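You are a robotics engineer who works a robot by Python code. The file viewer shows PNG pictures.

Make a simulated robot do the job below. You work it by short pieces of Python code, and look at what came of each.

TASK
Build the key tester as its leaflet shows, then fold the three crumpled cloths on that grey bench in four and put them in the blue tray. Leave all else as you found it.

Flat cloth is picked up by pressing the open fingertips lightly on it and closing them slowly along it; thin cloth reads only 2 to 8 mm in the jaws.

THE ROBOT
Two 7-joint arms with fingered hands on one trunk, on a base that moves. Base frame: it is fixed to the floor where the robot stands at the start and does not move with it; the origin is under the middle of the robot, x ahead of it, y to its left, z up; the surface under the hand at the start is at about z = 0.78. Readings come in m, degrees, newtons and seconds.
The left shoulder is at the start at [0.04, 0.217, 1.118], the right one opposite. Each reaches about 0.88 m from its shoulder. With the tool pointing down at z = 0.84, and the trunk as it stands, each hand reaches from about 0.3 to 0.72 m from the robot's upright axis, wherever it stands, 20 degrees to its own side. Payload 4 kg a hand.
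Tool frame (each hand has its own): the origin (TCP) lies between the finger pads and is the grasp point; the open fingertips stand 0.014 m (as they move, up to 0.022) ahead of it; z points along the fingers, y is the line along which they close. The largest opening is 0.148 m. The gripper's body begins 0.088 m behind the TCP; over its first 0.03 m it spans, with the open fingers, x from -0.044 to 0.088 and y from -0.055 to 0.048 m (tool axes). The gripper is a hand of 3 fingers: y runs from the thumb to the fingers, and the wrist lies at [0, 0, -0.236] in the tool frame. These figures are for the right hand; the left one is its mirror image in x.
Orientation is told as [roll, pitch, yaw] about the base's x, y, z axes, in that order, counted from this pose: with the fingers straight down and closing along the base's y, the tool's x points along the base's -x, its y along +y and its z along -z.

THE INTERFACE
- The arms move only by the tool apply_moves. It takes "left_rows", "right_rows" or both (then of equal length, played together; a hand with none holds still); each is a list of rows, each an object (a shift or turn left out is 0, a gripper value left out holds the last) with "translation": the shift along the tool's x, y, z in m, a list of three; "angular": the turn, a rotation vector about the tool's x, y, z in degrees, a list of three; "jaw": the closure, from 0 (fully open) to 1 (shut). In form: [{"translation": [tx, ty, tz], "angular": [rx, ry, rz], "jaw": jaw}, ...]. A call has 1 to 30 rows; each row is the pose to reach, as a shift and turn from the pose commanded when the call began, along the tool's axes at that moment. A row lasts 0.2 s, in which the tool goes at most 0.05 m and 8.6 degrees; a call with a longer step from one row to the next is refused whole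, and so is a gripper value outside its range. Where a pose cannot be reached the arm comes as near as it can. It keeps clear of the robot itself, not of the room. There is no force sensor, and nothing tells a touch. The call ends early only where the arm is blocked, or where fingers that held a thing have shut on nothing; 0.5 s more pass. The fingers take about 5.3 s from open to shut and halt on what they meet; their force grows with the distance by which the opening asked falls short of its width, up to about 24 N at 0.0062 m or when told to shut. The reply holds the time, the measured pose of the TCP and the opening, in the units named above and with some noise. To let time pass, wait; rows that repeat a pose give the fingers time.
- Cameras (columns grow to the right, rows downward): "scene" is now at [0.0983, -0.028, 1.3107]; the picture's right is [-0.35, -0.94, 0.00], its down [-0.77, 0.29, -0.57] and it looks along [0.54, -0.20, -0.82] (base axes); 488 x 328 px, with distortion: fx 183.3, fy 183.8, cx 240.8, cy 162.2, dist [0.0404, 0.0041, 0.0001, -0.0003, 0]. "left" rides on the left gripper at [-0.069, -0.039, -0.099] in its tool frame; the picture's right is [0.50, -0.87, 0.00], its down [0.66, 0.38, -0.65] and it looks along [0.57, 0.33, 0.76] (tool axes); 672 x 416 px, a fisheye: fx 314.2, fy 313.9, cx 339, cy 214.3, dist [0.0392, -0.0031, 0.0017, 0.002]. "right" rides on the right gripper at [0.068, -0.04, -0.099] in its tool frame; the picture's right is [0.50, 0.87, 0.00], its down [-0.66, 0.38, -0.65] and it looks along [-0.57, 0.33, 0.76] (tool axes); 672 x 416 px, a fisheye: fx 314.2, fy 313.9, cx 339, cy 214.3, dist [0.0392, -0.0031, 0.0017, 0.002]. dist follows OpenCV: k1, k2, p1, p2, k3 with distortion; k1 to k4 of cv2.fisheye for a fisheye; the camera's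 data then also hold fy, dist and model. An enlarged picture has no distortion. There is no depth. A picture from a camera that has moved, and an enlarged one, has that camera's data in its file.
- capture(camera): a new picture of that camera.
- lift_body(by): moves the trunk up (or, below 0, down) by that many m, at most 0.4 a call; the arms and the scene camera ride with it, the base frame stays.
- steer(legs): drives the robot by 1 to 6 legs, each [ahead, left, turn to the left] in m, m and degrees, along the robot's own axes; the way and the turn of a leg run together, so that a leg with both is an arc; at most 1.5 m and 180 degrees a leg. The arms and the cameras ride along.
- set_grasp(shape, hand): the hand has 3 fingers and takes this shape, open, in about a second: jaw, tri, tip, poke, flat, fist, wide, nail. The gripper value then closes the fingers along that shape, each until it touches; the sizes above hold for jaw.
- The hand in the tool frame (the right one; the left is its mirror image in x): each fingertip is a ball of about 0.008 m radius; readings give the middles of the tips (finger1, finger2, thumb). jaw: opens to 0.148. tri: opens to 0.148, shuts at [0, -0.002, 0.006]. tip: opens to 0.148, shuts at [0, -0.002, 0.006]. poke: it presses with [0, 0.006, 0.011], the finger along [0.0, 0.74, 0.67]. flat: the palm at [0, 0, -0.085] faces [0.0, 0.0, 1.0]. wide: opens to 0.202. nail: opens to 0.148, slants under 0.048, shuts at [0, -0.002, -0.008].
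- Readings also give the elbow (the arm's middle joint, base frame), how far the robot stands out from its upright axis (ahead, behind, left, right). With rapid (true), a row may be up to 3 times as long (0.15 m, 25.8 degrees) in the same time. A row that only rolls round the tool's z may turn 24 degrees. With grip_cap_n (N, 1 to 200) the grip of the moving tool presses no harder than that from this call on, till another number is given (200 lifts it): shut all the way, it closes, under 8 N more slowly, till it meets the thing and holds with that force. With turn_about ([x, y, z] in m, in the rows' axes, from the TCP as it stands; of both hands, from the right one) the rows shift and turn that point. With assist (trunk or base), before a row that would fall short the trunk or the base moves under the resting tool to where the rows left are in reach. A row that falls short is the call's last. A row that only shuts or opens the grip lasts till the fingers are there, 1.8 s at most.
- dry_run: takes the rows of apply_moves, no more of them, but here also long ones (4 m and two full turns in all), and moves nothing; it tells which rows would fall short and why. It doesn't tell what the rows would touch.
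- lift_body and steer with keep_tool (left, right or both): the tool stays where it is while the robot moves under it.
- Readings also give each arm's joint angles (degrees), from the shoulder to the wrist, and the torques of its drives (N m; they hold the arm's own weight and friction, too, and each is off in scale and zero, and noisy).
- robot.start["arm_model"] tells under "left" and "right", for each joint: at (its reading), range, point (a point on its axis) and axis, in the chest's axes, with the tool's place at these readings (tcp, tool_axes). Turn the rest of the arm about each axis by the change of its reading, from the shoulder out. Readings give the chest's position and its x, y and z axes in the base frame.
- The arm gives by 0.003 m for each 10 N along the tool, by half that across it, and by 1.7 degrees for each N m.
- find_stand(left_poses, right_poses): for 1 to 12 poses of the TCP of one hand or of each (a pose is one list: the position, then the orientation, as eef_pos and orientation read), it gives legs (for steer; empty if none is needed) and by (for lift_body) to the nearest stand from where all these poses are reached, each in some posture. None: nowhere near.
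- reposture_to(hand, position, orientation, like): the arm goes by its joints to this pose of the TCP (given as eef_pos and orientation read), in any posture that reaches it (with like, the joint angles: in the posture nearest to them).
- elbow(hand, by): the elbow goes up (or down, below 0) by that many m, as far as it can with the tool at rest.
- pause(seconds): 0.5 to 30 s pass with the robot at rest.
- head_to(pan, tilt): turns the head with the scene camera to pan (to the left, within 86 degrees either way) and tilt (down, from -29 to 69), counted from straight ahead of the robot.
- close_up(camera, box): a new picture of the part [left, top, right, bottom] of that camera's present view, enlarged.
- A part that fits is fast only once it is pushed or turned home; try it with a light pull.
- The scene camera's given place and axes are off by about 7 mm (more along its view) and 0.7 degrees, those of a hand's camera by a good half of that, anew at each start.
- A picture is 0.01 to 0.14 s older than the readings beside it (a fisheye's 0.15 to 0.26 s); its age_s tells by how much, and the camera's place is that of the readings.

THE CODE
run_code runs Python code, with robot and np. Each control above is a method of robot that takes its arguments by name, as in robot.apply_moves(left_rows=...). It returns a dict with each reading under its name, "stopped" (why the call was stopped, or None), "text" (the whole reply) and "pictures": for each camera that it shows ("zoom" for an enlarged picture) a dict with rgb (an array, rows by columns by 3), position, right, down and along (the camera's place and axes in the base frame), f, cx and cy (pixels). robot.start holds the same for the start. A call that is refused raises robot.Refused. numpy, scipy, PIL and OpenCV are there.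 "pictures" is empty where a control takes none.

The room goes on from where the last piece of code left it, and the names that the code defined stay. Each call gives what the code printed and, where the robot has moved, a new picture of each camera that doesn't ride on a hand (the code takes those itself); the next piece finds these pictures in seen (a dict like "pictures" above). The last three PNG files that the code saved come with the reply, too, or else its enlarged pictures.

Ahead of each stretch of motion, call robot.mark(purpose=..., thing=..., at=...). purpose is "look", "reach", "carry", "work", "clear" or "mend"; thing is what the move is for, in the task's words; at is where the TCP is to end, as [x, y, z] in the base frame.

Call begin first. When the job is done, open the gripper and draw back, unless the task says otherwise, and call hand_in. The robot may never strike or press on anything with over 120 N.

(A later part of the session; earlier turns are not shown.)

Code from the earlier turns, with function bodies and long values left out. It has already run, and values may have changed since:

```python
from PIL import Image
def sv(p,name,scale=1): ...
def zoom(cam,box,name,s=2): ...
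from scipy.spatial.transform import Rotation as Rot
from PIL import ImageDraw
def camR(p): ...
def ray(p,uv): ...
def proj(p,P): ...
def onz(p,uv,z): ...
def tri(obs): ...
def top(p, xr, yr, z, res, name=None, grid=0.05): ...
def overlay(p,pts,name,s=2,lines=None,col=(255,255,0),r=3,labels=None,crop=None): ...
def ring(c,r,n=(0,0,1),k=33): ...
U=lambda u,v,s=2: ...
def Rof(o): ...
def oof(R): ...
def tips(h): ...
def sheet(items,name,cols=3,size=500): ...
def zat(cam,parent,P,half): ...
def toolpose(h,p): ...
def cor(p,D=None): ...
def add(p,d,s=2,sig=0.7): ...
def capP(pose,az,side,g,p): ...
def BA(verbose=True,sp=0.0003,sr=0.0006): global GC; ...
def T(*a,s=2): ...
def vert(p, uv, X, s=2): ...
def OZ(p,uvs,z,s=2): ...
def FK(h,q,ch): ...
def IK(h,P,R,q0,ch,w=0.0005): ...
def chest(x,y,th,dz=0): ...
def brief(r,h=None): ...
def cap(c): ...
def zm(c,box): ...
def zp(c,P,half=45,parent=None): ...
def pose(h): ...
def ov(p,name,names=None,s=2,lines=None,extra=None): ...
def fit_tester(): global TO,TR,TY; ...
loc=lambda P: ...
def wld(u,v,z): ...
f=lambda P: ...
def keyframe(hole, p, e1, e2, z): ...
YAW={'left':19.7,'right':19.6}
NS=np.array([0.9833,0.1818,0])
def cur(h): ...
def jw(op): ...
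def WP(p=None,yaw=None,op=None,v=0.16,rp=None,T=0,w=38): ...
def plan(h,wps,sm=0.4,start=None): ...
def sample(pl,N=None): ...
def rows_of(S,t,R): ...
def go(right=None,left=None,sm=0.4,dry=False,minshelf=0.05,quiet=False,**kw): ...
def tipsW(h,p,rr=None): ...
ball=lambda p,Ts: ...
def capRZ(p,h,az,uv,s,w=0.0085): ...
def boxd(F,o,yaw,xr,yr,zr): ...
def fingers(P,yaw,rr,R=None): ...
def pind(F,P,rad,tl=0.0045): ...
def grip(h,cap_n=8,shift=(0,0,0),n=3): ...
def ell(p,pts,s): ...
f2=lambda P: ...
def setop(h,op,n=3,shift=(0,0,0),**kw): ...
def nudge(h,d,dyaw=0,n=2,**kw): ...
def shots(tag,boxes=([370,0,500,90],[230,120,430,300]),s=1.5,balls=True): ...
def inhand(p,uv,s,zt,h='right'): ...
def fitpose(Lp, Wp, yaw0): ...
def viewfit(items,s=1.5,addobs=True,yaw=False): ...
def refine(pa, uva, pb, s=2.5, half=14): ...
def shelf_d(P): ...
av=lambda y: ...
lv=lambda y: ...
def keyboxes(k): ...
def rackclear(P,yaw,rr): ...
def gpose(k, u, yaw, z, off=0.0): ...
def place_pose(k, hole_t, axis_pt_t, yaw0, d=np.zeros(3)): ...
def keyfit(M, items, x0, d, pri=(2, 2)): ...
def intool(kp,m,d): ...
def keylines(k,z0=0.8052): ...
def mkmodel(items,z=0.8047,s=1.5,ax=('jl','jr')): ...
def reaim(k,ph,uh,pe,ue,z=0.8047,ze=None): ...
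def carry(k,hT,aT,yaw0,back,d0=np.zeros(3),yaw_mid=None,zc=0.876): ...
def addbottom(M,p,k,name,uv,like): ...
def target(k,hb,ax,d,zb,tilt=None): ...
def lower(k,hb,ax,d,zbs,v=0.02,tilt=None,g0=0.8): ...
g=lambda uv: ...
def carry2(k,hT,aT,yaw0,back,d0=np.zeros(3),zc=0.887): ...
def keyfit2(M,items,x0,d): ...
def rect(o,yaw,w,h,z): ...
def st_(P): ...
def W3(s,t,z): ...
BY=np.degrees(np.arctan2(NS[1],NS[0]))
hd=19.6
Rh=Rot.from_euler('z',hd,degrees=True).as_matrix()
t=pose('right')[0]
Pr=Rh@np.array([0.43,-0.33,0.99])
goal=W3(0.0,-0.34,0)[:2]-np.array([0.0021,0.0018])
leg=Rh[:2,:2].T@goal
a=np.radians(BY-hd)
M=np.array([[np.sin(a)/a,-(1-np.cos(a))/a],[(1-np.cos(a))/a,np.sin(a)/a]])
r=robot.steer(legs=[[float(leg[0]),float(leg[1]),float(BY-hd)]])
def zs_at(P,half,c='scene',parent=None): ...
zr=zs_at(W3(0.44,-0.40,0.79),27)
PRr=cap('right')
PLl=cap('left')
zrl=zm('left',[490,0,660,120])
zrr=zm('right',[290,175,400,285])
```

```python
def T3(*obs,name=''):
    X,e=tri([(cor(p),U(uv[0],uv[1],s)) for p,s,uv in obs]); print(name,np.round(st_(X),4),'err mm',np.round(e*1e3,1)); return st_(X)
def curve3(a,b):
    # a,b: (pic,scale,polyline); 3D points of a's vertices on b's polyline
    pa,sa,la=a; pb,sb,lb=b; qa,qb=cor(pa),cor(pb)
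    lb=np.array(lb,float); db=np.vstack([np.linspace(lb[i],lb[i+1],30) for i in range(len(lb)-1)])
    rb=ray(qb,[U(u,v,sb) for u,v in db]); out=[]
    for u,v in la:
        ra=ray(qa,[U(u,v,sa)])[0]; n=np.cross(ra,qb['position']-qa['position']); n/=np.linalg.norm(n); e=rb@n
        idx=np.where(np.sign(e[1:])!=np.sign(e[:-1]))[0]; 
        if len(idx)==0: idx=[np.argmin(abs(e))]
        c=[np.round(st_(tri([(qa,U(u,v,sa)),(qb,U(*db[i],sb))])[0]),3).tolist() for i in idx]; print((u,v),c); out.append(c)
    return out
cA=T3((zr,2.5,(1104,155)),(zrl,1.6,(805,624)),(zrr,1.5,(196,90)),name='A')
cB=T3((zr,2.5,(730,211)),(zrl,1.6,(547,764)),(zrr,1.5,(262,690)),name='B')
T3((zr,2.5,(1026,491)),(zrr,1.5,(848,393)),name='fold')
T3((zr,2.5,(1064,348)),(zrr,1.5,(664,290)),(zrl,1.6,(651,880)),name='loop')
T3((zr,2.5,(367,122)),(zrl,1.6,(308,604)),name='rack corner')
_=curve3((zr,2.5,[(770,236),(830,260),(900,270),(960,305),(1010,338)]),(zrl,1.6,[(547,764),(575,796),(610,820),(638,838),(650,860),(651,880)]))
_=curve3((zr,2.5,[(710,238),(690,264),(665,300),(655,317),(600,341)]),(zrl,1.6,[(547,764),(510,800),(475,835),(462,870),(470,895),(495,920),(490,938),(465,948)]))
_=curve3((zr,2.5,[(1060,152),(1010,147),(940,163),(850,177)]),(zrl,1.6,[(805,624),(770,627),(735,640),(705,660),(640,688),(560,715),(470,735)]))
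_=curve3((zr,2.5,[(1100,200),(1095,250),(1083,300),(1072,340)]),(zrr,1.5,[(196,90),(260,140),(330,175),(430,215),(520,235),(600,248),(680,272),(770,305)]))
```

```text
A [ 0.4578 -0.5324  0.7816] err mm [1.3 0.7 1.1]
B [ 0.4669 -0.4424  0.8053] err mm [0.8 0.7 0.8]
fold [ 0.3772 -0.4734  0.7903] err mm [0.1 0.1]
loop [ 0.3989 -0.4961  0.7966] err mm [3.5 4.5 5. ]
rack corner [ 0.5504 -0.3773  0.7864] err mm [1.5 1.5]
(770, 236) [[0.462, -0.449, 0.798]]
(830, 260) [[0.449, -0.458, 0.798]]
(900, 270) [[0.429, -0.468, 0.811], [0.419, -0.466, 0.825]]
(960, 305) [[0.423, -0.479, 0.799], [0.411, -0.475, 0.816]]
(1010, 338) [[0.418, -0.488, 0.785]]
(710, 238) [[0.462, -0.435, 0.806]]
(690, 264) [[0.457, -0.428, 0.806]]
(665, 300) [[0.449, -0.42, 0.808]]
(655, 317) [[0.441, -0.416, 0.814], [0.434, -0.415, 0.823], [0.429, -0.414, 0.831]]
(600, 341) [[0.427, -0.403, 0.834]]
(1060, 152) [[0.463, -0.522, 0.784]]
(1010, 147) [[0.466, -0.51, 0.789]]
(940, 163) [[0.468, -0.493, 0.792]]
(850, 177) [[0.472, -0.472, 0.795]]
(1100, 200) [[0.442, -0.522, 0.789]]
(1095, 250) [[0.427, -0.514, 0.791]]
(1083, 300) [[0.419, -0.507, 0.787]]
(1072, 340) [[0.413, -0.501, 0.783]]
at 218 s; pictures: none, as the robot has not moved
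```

```python
ZB=0.7825
def BP(p): return W3(*p)
def Q(p=None,o=None,op=None,v=0.16,T=0,w=40):
    # waypoint in the bench frame; o=(roll,pitch,yaw)
    return WP(None if p is None else BP(p),None if o is None else o[2]+BY,op,v,None if o is None else list(o[:2]),T,w)
def RB(o): return Rof([o[0],o[1],o[2]])   # tool axes in the bench frame
def now(h):
    t,R,o=cur(h); return st_(t),np.array([o[0],o[1],o[2]-BY])
def tipsB(p,o,op):
    r=op/2+0.008; L=np.array([[0.866*r,0.5*r,0.0058],[-0.866*r,0.5*r,0.0058],[0,-r,0.0058]]); return np.array(p)+L@RB(o).T
def preview(pic,name,s,hands=(),pts=()):
    q=cor(pic); im=Image.fromarray(pic['rgb']).resize((int(pic['rgb'].shape[1]*s),int(pic['rgb'].shape[0]*s)),Image.LANCZOS); dr=ImageDraw.Draw(im)
    f=lambda X:(proj(q,X)+.5)*s-.5
    for p,o,op in hands:
        F=fingers(BP(p),0,op/2+0.008,R=Rof([o[0],o[1],o[2]+BY]))
        for i,L in enumerate(F):
            c=(0,255,255) if i==2 else (255,255,0); uv=f(L); dr.line([tuple(x) for x in uv],fill=c,width=1)
            rr=np.linalg.norm(f([L[0]+0.008*q['right']])[0]-uv[0]); dr.ellipse([uv[0,0]-rr,uv[0,1]-rr,uv[0,0]+rr,uv[0,1]+rr],outline=c)
    for p in pts:
        u,v=f([BP(p)])[0]; dr.line([(u-7,v),(u+7,v)],fill=(255,255,255)); dr.line([(u,v-7),(u,v+7)],fill=(255,255,255))
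    im.save(name)
cC=st_(OZ(zr,[(225,568)],ZB+0.001,2.5)[0]); print('C',cC,st_(OZ(zr,[(205,500),(330,540),(360,480)],ZB+0.001,2.5)))
oB=(42,0,41); dB_=av(131)
pin=np.array([0.4505,-0.441,0.803])
th=pin-0.014*dB_; th[2]=0.7935
pB=th-(tipsB([0,0,0],oB,0.032)[2]); print(pB,tipsB(pB,oB,0.032))
preview(zr,'a.png',2.5,[(pB,oB,0.032)],[pin]); preview(zrl,'b.png',1.6,[(pB,oB,0.032)],[pin])
pre=pB-0.030*RB(oB)[:,2]+[0,0,0.008]
_=go(right=[Q(pre+[0,-0.03,0.05],oB,op=0.032),Q(pre,oB,v=0.08),Q(pB,oB)],dry=True)
oL=(0,0,90); _=go(left=[Q((0.42,-0.23,0.93),oL,op=0.04)],dry=True)
```

```text
C [ 0.4454 -0.3146  0.7835] [[ 0.4643 -0.3149  0.7835]
 [ 0.4415 -0.3364  0.7835]
 [ 0.4532 -0.3463  0.7835]]
[ 0.4505 -0.441   0.8139] [[ 0.4264 -0.445   0.8176]
 [ 0.4578 -0.4177  0.8176]
 [ 0.4597 -0.4516  0.7935]]
right rows 14 shelf 0.155
every row is in reach
right fingertips at the last pose, as now bent (base frame): [[0.488, -0.365, 0.822], [0.529, -0.313, 0.822], [0.541, -0.366, 0.784]]
left rows 22 shelf 0.153
every row is in reach
left fingertips at the last pose, as now bent (base frame): [[0.4, -0.086, 0.925], [0.426, -0.225, 0.925], [0.534, -0.133, 0.925]]
at 218 s; pictures: scene, a.png, b.png
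```

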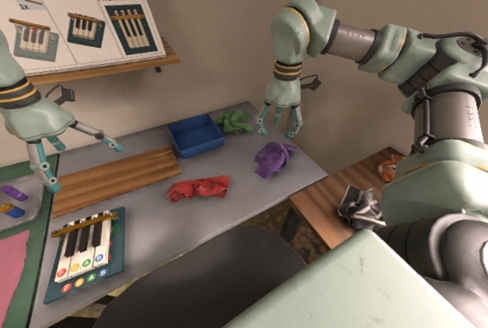

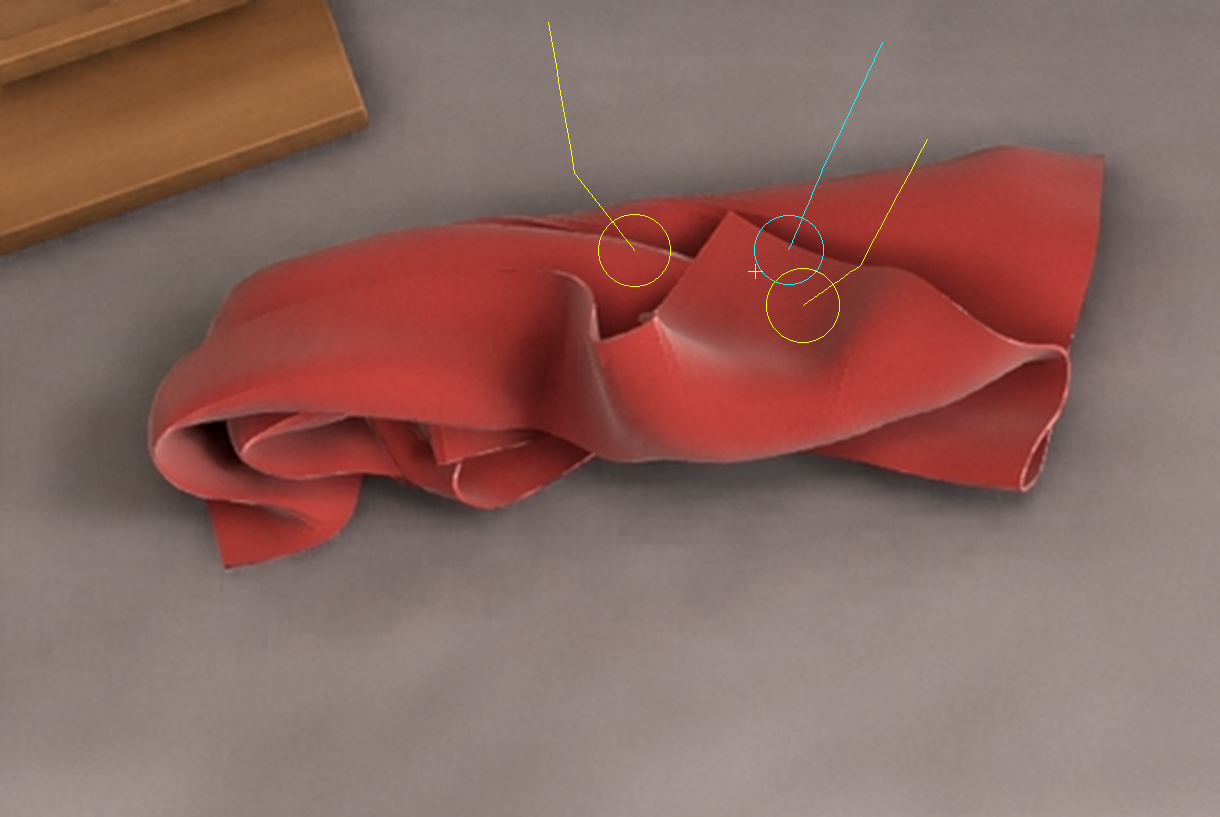

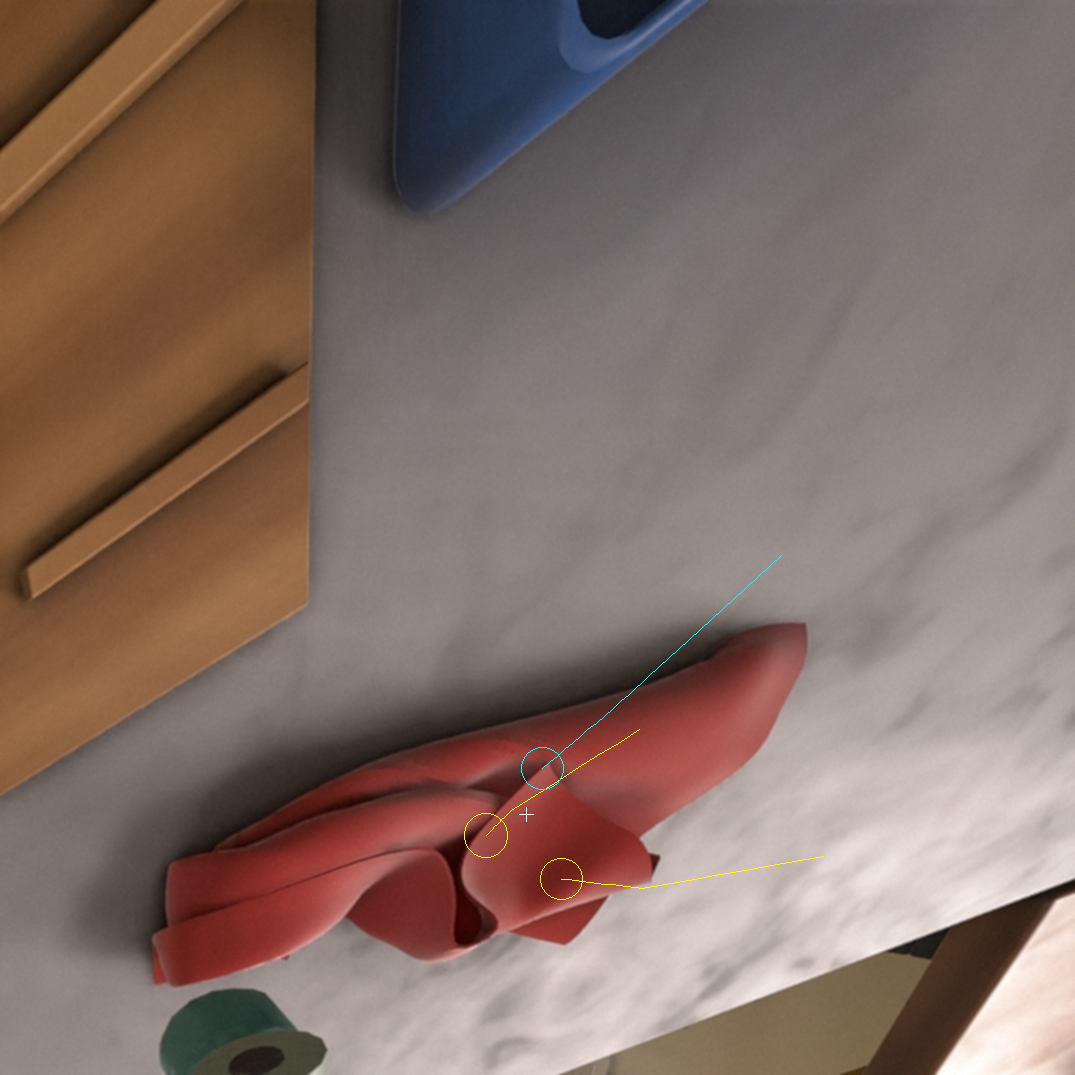

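```python
pin=np.array([0.447,-0.444,0.803])
th=pin-0.016*dB_; th[2]=0.7935
pB=th-(tipsB([0,0,0],oB,0.032)[2])
pre=pB-0.028*RB(oB)[:,2]+[0,0,0.010]
robot.mark(purpose='reach',thing='red cloth',at=BP(pB).tolist())
oL=(0,0,110)
go(right=[Q(pre+[0.01,-0.03,0.05],oB,op=0.032,v=0.13),Q(pre,oB,v=0.08)],left=[Q((0.45,-0.22,0.94),oL,op=0.05,w=41)])
robot.pause(seconds=0.5)
PRr=cap('right'); z1=zs_at(BP(pin),80,'right',PRr); preview(z1,'a.png',1.5,[],[pin,cB])
PLl=cap('left'); z2=zs_at(BP((0.45,-0.38,0.80)),75,'left',PLl); preview(z2,'b.png',1.5,[],[pin,cB,cC]); sv(PRr,'c.png',1.5)
```

```text
left rows 20 shelf 0.153
right rows 20 shelf 0.154
t=223.0 stopped=None
 left [0.4808, -0.1328, 0.9413] [0.1, -0.1, 120.2] open 0.0505 q [89.8, 29.6, -78.0, 104.1, -132.4, 127.0, 49.2]
 right [0.5363, -0.3667, 0.8447] [42.0, 0.1, 51.5] open 0.0326 q [74.0, 33.1, -77.8, 72.7, -97.9, 110.9, 51.5]
left joints allow a turn about the tool's z of: [230.0, -140.0]
right joints allow a turn about the tool's z of: [120.0, -220.0]
left err mm [-0.1  2.1  1.6] deg [ 0.01 -0.07 -0.32] tips [[-0.0285, 0.0156, 0.0055], [0.0276, 0.0151, 0.0058], [0.0002, -0.0331, 0.0062]]
right err mm [ 0.1  1.2 -0.1] deg [-0.02  0.03  0.06] tips [[0.0212, 0.0115, 0.0057], [-0.0215, 0.0121, 0.0062], [0.0002, -0.0239, 0.0068]]
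at 224 s; pictures: scene, a.png, b.png, c.png
```

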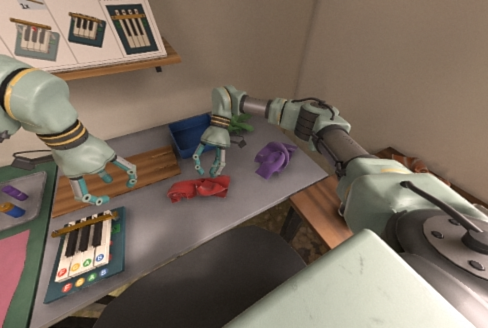

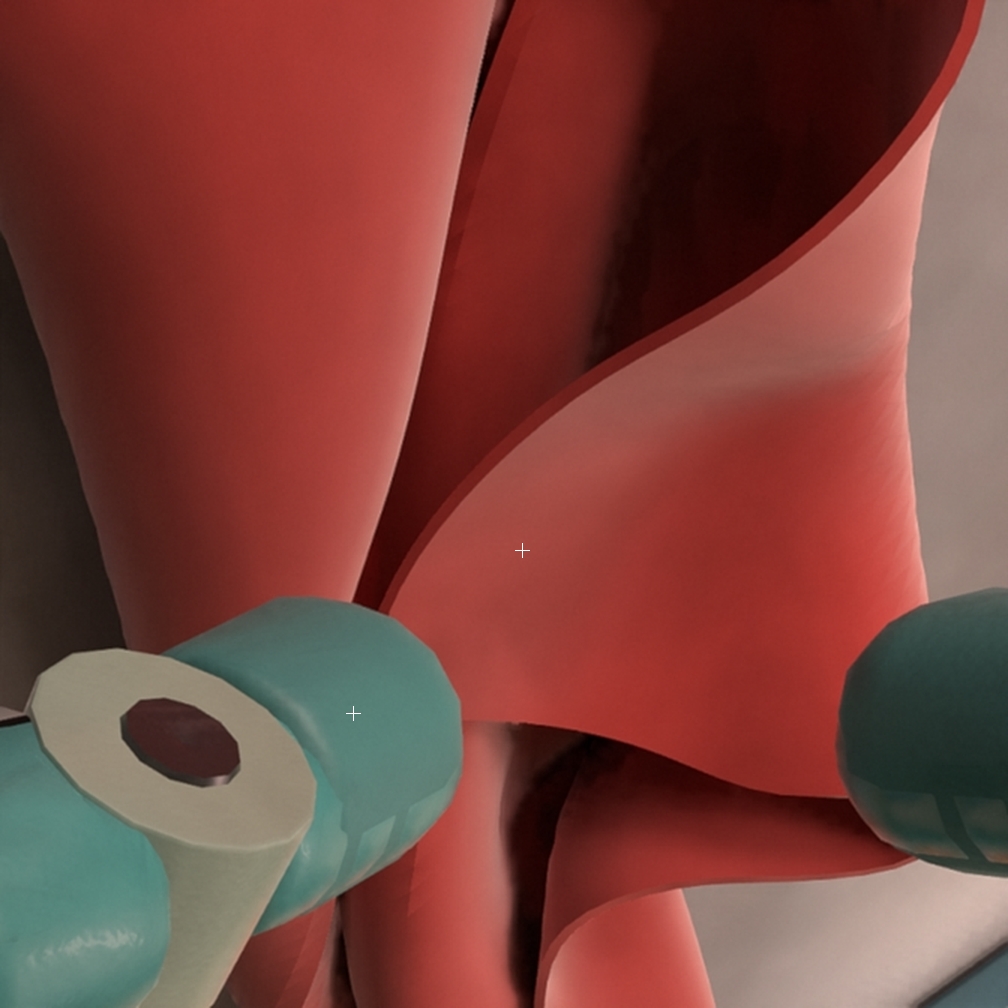

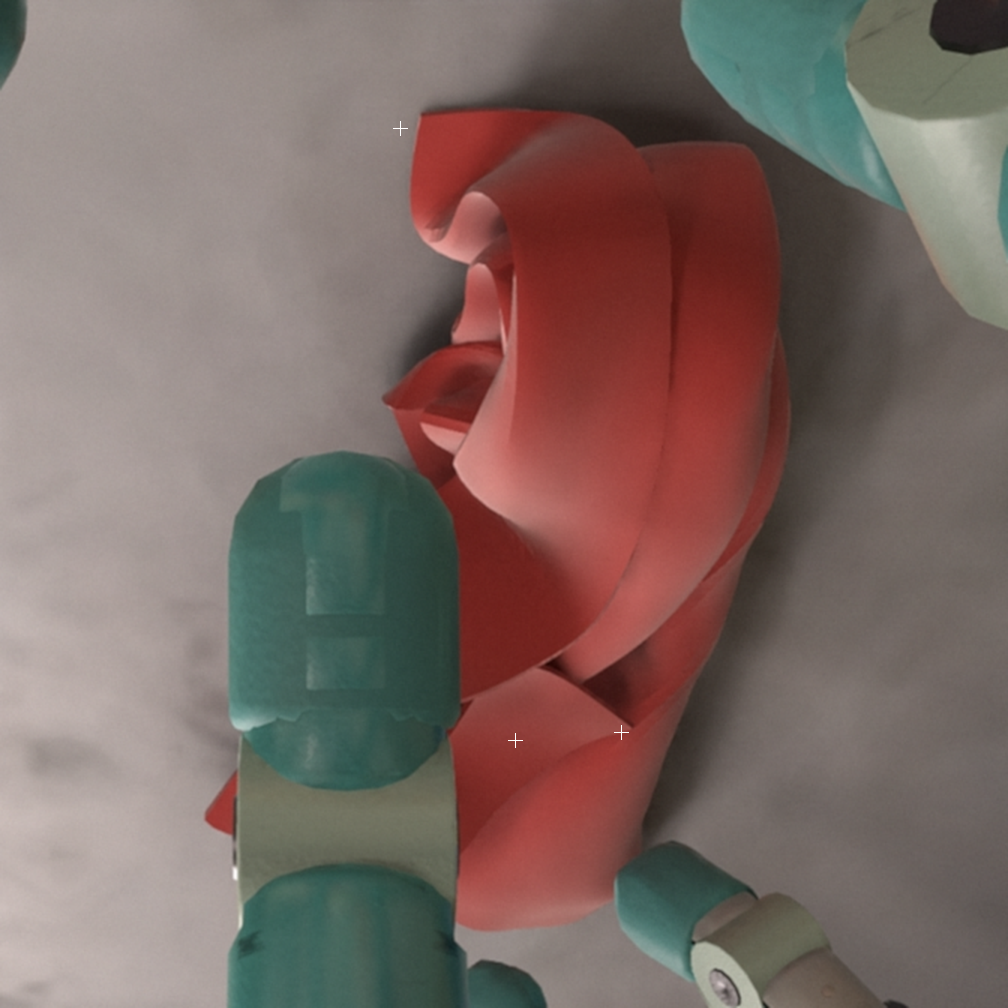

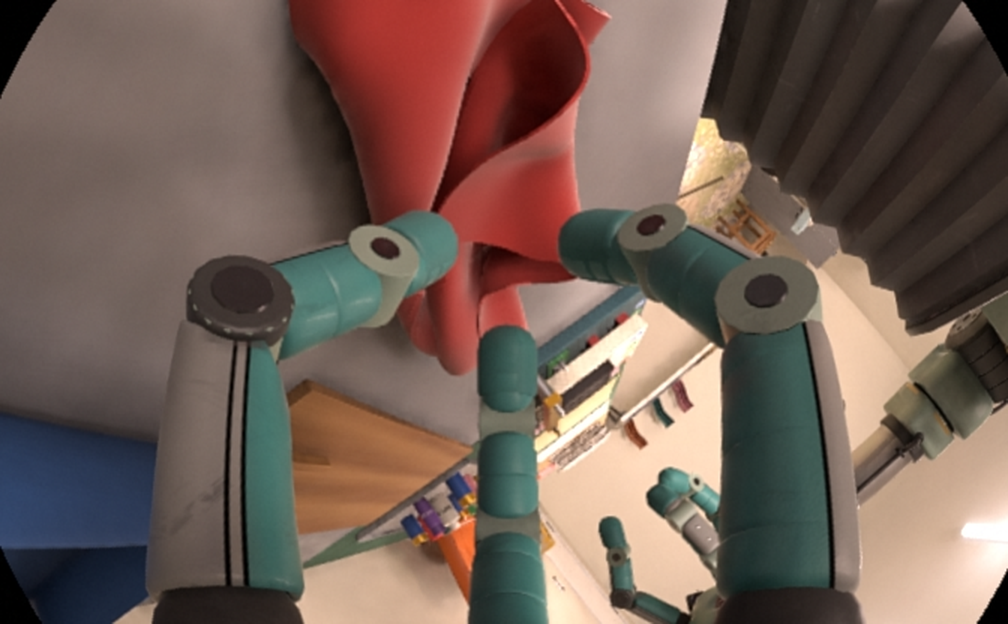

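```python
eR=[(383,610),(420,545),(470,478),(530,420),(600,368),(680,320),(760,268),(850,195),(930,95),(965,20)]
_=curve3((zr,2.5,[(770,236),(800,250),(830,260),(870,267),(900,270),(960,305),(1010,338)]),(z1,1.5,[(p[0]+6,p[1]+6) for p in eR]))
print('left');_=curve3((z2,1.5,[(600,746),(560,766),(520,788),(490,815)]),(z1,1.5,[(p[0]+6,p[1]+6) for p in eR]))
cB=T3((zr,2.5,(730,211)),(zrl,1.6,(547,764)),(zrr,1.5,(262,690)),(z2,1.5,(635,727)),name='B')
cC=T3((zr,2.5,(225,568)),(z2,1.5,(420,114)),name='C')
print('BC');_=curve3((z1,1.5,[(470,721),(540,724),(600,733),(680,762),(760,795)]),(zr,2.5,[(730,211),(710,238),(690,264),(665,300),(655,317),(600,341)]))
```

```text
(770, 236) [[0.459, -0.448, 0.802]]
(800, 250) [[0.452, -0.452, 0.802]]
(830, 260) [[0.445, -0.457, 0.804]]
(870, 267) [[0.436, -0.463, 0.808]]
(900, 270) [[0.429, -0.468, 0.813]]
(960, 305) [[0.412, -0.475, 0.815]]
(1010, 338) [[0.404, -0.48, 0.812]]
left
(600, 746) [[0.461, -0.448, 0.803]]
(560, 766) [[0.455, -0.452, 0.804]]
(520, 788) [[0.446, -0.457, 0.804]]
(490, 815) [[0.44, -0.461, 0.807]]
B [ 0.4677 -0.4422  0.8049] err mm [0.4 1.6 0.8 1.9]
C [ 0.4483 -0.3144  0.7799] err mm [0.4 0.4]
BC
(470, 721) [[0.458, -0.428, 0.804], [0.456, -0.411, 0.793]]
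(540, 724) [[0.452, -0.421, 0.805], [0.451, -0.414, 0.8]]
(600, 733) [[0.448, -0.419, 0.808], [0.447, -0.415, 0.806]]
(680, 762) [[0.444, -0.421, 0.817], [0.442, -0.412, 0.812]]
(760, 795) [[0.442, -0.426, 0.827], [0.438, -0.408, 0.819]]
at 224 s; pictures: none, as the robot has not moved
```

```python
ed=np.array([0.452,-0.453,0.803])
def tcp_for_thumb(th,o,op): return np.array(th)-tipsB([0,0,0],o,op)[2]
th0=ed-0.011*dB_; th0[2]=0.806; th1=ed-0.009*dB_; th1[2]=0.793; th2=ed+0.001*dB_; th2[2]=0.793
pin=ed+0.013*dB_+[0,0,0.002]; pF=pin-0.0058*RB(oB)[:,2]
print(tcp_for_thumb(th0,oB,0.032),tcp_for_thumb(th1,oB,0.032),tcp_for_thumb(th2,oB,0.032),pF,now('right'))
go(right=[Q(tcp_for_thumb(th0,oB,0.032),oB,v=0.05),Q(tcp_for_thumb(th1,oB,0.032),v=0.04),Q(tcp_for_thumb(th2,oB,0.030),op=0.030,v=0.03),Q(pF,op=0.0,T=1.2),Q(T=0.4)],sm=0.25,grip_cap_n=12)
robot.pause(seconds=0.5)
PRr=cap('right'); z1=zs_at(BP(pin),80,'right',PRr); sv(z1,'a.png',1.5)
PLl=cap('left'); z2=zs_at(BP((0.45,-0.38,0.80)),75,'left',PLl); sv(z2,'b.png',1.5); zr=zs_at(W3(0.44,-0.40,0.79),27); sv(zr,'c.png',2.2)
```

```text
[ 0.4501 -0.4508  0.8264] [ 0.4487 -0.4493  0.8134] [ 0.4422 -0.4417  0.8134] [ 0.446  -0.4461  0.8093] (array([ 0.4609, -0.4585,  0.8446]), array([41.9808,  0.0362, 41.0574]))
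right rows 15 shelf 0.163
t=227.6 stopped=None
 right [0.5188, -0.3566, 0.8093] [42.0, 0.1, 51.5] open 0.0000 q [69.6, 32.8, -77.2, 75.5, -98.5, 106.0, 54.7]
right joints allow a turn about the tool's z of: [120.0, -220.0]
right err mm [-0.5  0.7 -0. ] deg [-0.03  0.04  0.04] tips [[0.0059, 0.0037, 0.0089], [-0.0051, 0.0041, 0.0084], [0.0002, -0.0054, 0.0077]]
at 228 s; pictures: scene, a.png, b.png, c.png
```

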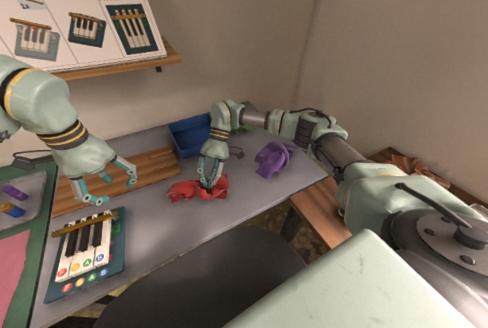

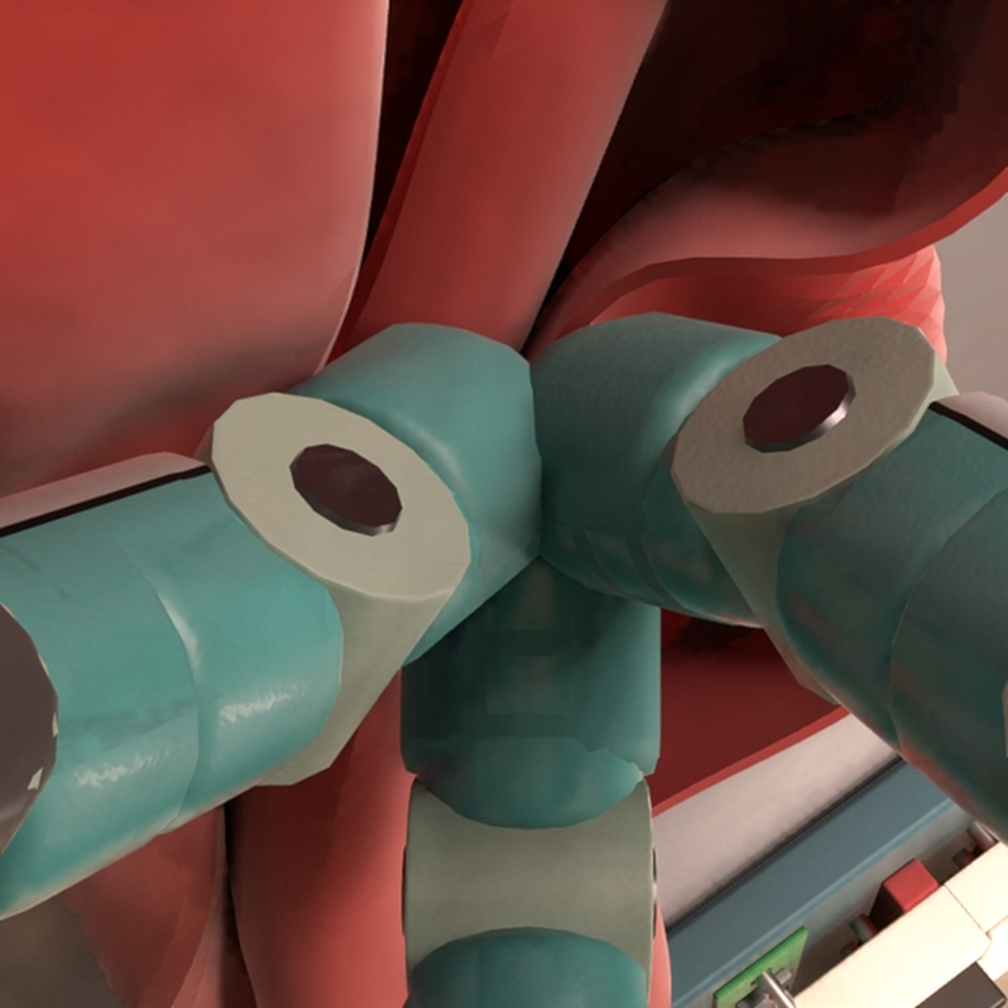

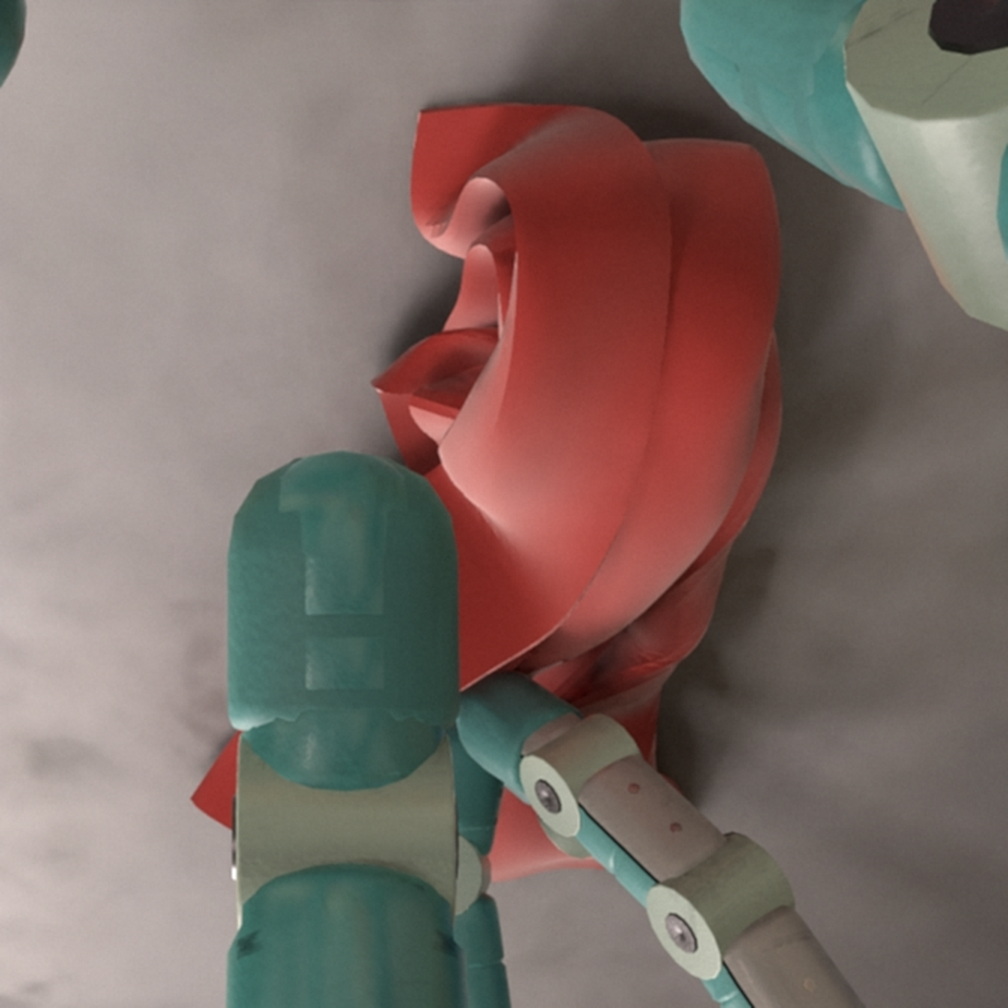

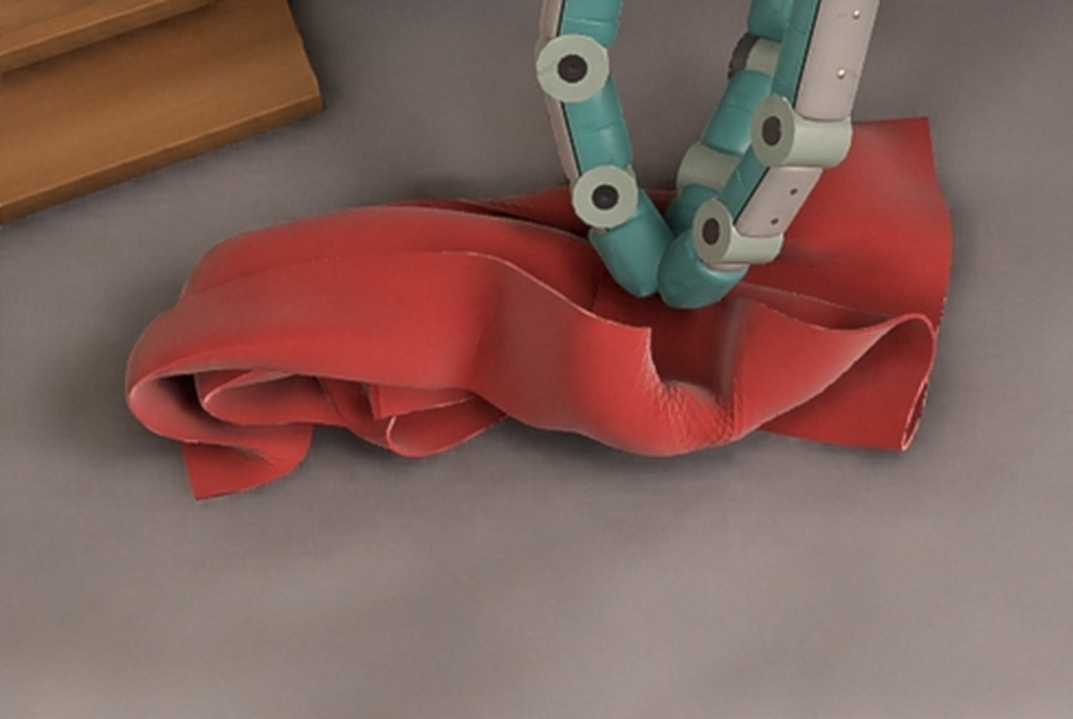

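```python
p,o=now('right')
pre=p-0.03*RB(oB)[:,2]+[0,0,0.022]
robot.mark(purpose='mend',thing='red cloth',at=BP(pre).tolist())
go(right=[Q(p-0.012*RB(oB)[:,2]+[0,0,0.012],oB,v=0.05),Q(pre,op=0.045,v=0.06)])
robot.pause(seconds=0.5)
PRr=cap('right'); z1=zs_at(BP(pin),90,'right',PRr); sv(z1,'a.png',1.5)
PLl=cap('left'); z2=zs_at(BP((0.45,-0.38,0.80)),75,'left',PLl); sv(z2,'b.png',1.5); zr=zs_at(W3(0.44,-0.40,0.79),27); sv(zr,'c.png',2.2)
```

```text
right rows 13 shelf 0.159
t=231.0 stopped=None
 right [0.5345, -0.3694, 0.853] [42.0, 0.1, 51.5] open 0.0440 q [74.7, 33.8, -77.8, 74.0, -97.4, 111.2, 52.2]
right joints allow a turn about the tool's z of: [120.0, -220.0]
right err mm [ 0.1 -0.4 -0.7] deg [-0.03  0.04  0.04] tips [[0.0258, 0.0154, 0.0061], [-0.026, 0.015, 0.0049], [-0.0006, -0.0302, 0.0056]]
at 232 s; pictures: scene, a.png, b.png, c.png
```

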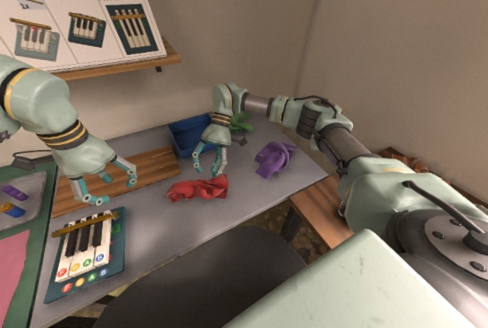

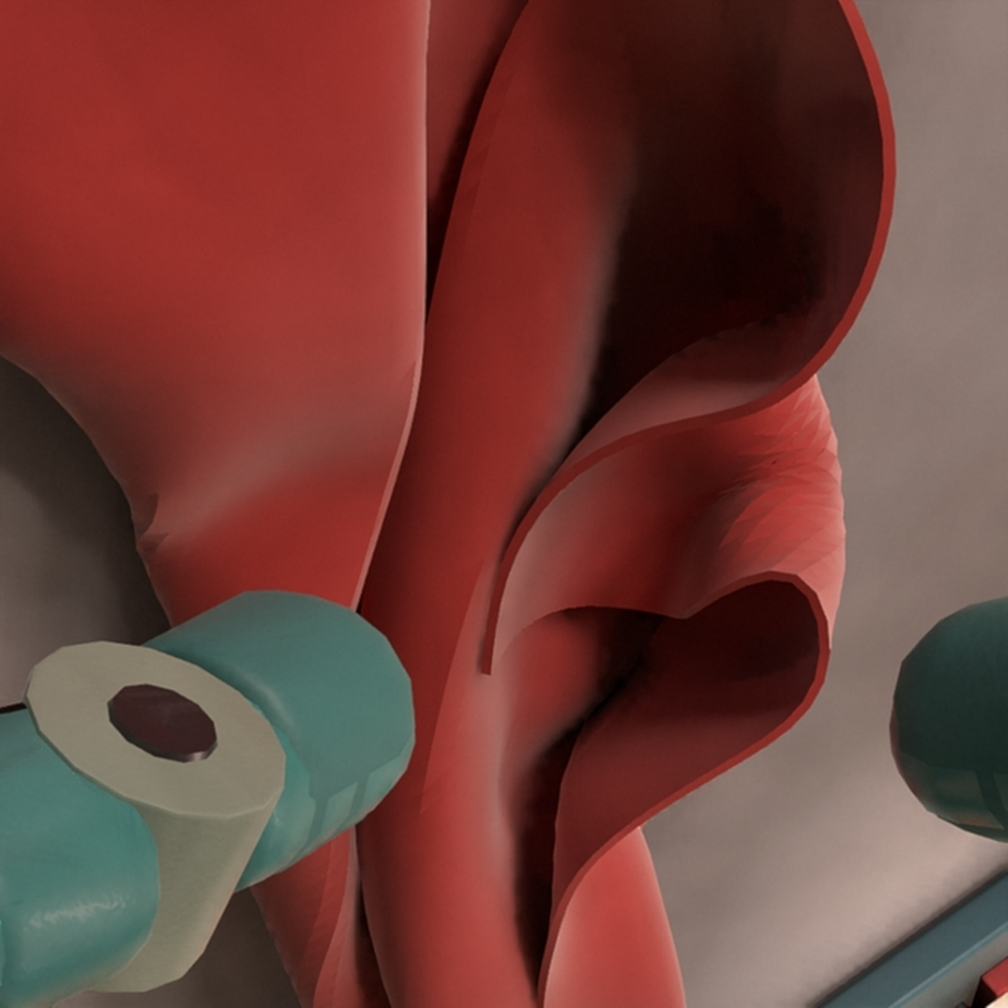

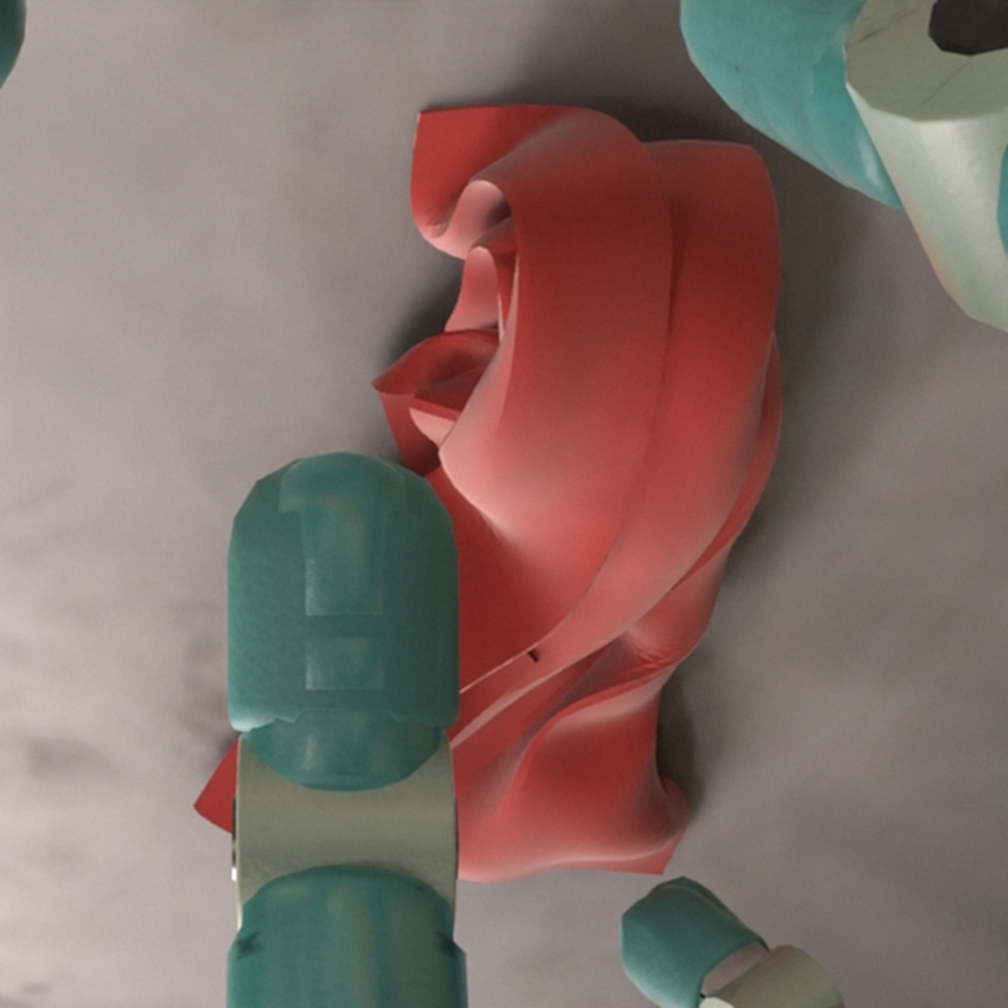

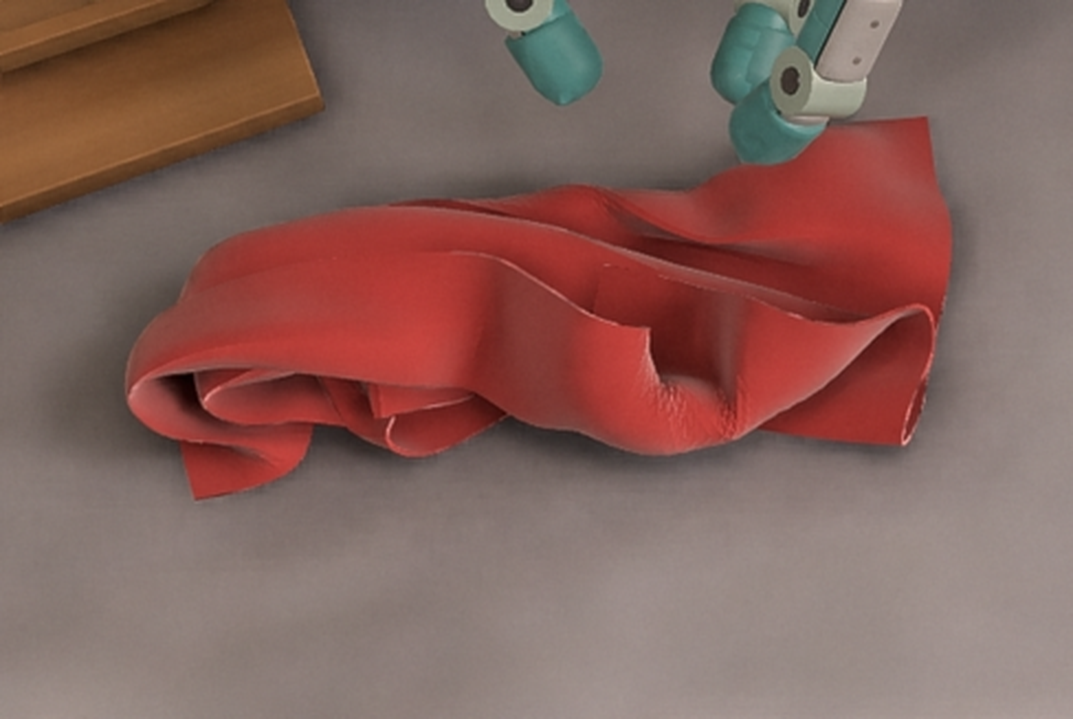

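```python
zA=zm('right',[170,0,330,130]); sv(zA,'a.png',1.5)
cA=T3((zr,2.2,(927,117)),(z2,1.5,(663,874)),name='A')
print(st_(OZ(zr,[(927,117),(936,190),(951,235),(945,300),(830,122),(760,163),(700,188)],0.784,2.2)))
zl_=zs_at(BP(cA),35,'left',PLl); sv(zl_,'b.png',1.2)
```

```text
A [ 0.4722 -0.5243  0.7806] err mm [0.9 0.9]
[[ 0.4686 -0.5228  0.784 ]
 [ 0.4447 -0.5142  0.784 ]
 [ 0.4294 -0.5113  0.784 ]
 [ 0.4114 -0.501   0.784 ]
 [ 0.4797 -0.4984  0.784 ]
 [ 0.4756 -0.4758  0.784 ]
 [ 0.4754 -0.4582  0.784 ]]
at 232 s; pictures: a.png, b.png
```

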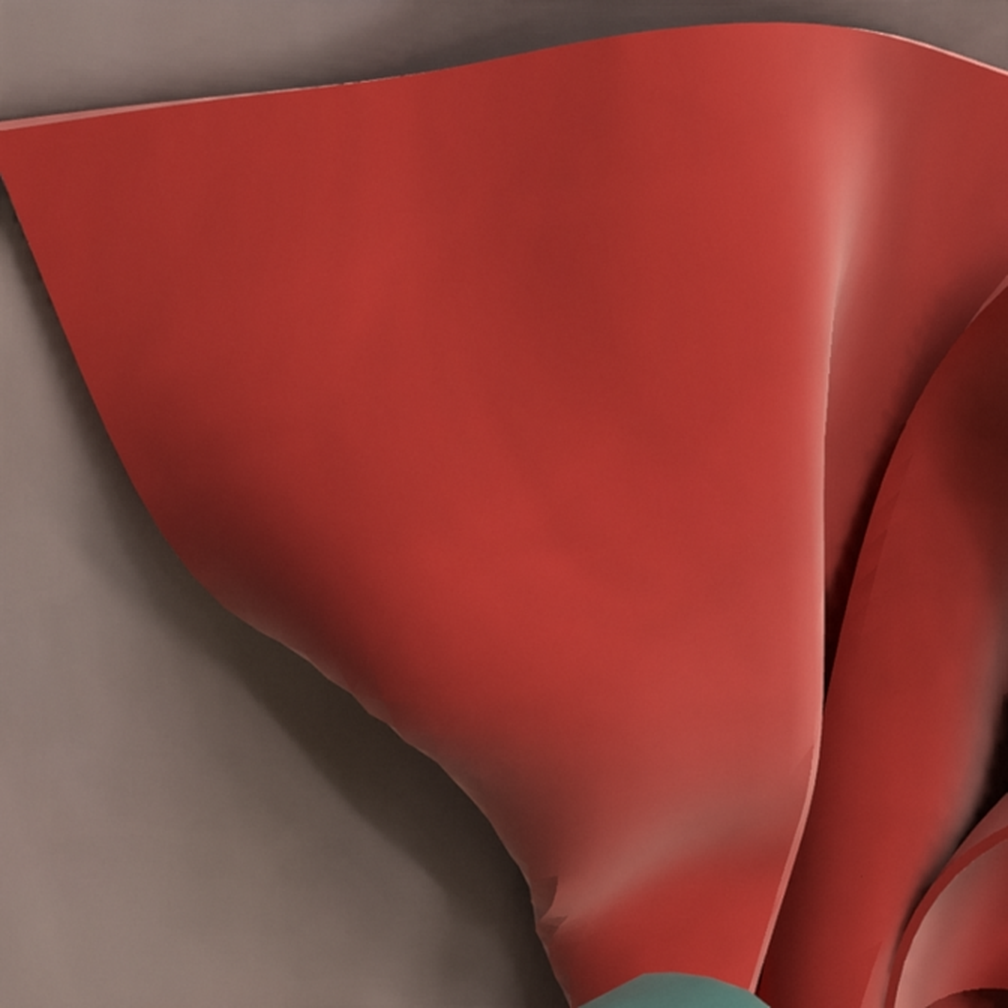

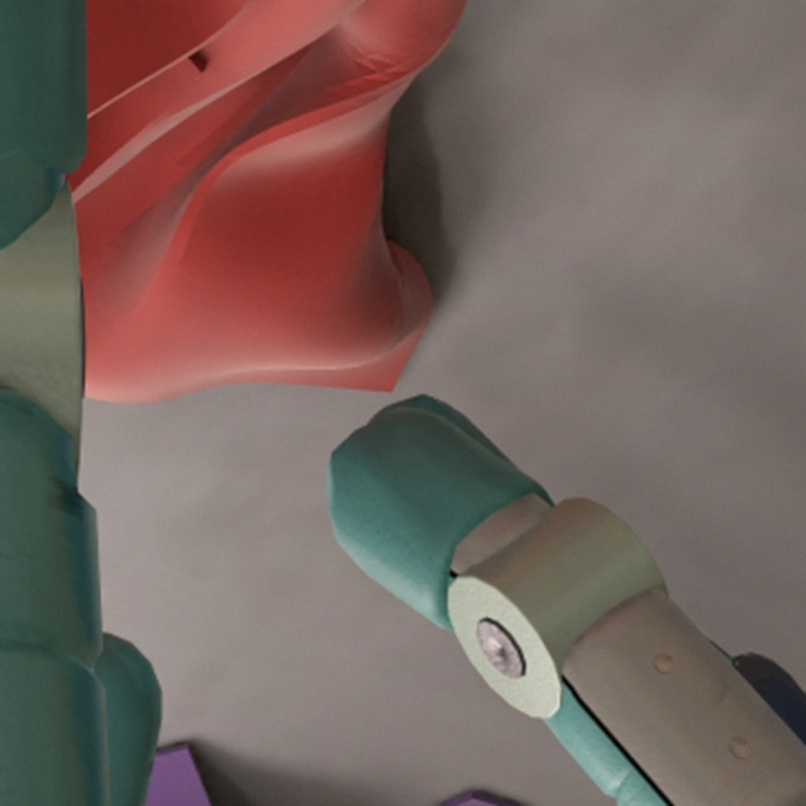

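```python
oA=(0,0,26); dA=av(116)
pA=cA+0.029*dA; pA[2]=0.7960
robot.mark(purpose='reach',thing='red cloth',at=BP(pA).tolist())
r=go(right=[Q(pA+[0,0,0.03],oA,op=0.032,v=0.06),Q(pA,v=0.035)],sm=0.3)
print(r['right_joint torques'])
robot.pause(seconds=0.5)
def look(P,hr=90,hl=60,hs=27,sr=1.3):
    global PRr,PLl,z1,z2,zr
    PRr=cap('right'); PLl=cap('left'); out=[]
    for c,par,hf,nm in(('right',PRr,hr,'a.png'),('left',PLl,hl,'b.png'),('scene',None,hs,'c.png')):
        if not hf: out.append(None); continue
        try:
            if hf=='full': z=par or cap('scene'); sv(z,nm,1.5 if par else 2.2)
            else: z=zs_at(BP(P),hf,c,par); sv(z,nm,2.2 if c=='scene' else sr)
        except Exception as e: print(c,'not in view',e); z=par; sv(z,nm,1.5)
        out.append(z)
    z1,z2,zr=out
look(pA,hl=45)
```

```text
right rows 12 shelf 0.162
t=234.3 stopped=None
 right [0.5423, -0.4059, 0.7965] [0.2, 0.0, 36.3] open 0.0309 q [78.9, 36.0, -89.2, 102.8, -132.9, 104.2, 98.7]
right joints allow a turn about the tool's z of: [90.0, -280.0]
right err mm [0.4 0.1 0.5] deg [ 0.1  -0.11 -0.21] tips [[0.02, 0.0119, 0.006], [-0.0207, 0.0126, 0.006], [0.0, -0.0236, 0.0067]]
[15.89, 1.07, 6.12, 2.03, -0.15, 0.03, -0.09]
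at 235 s; pictures: scene, a.png, b.png, c.png
```

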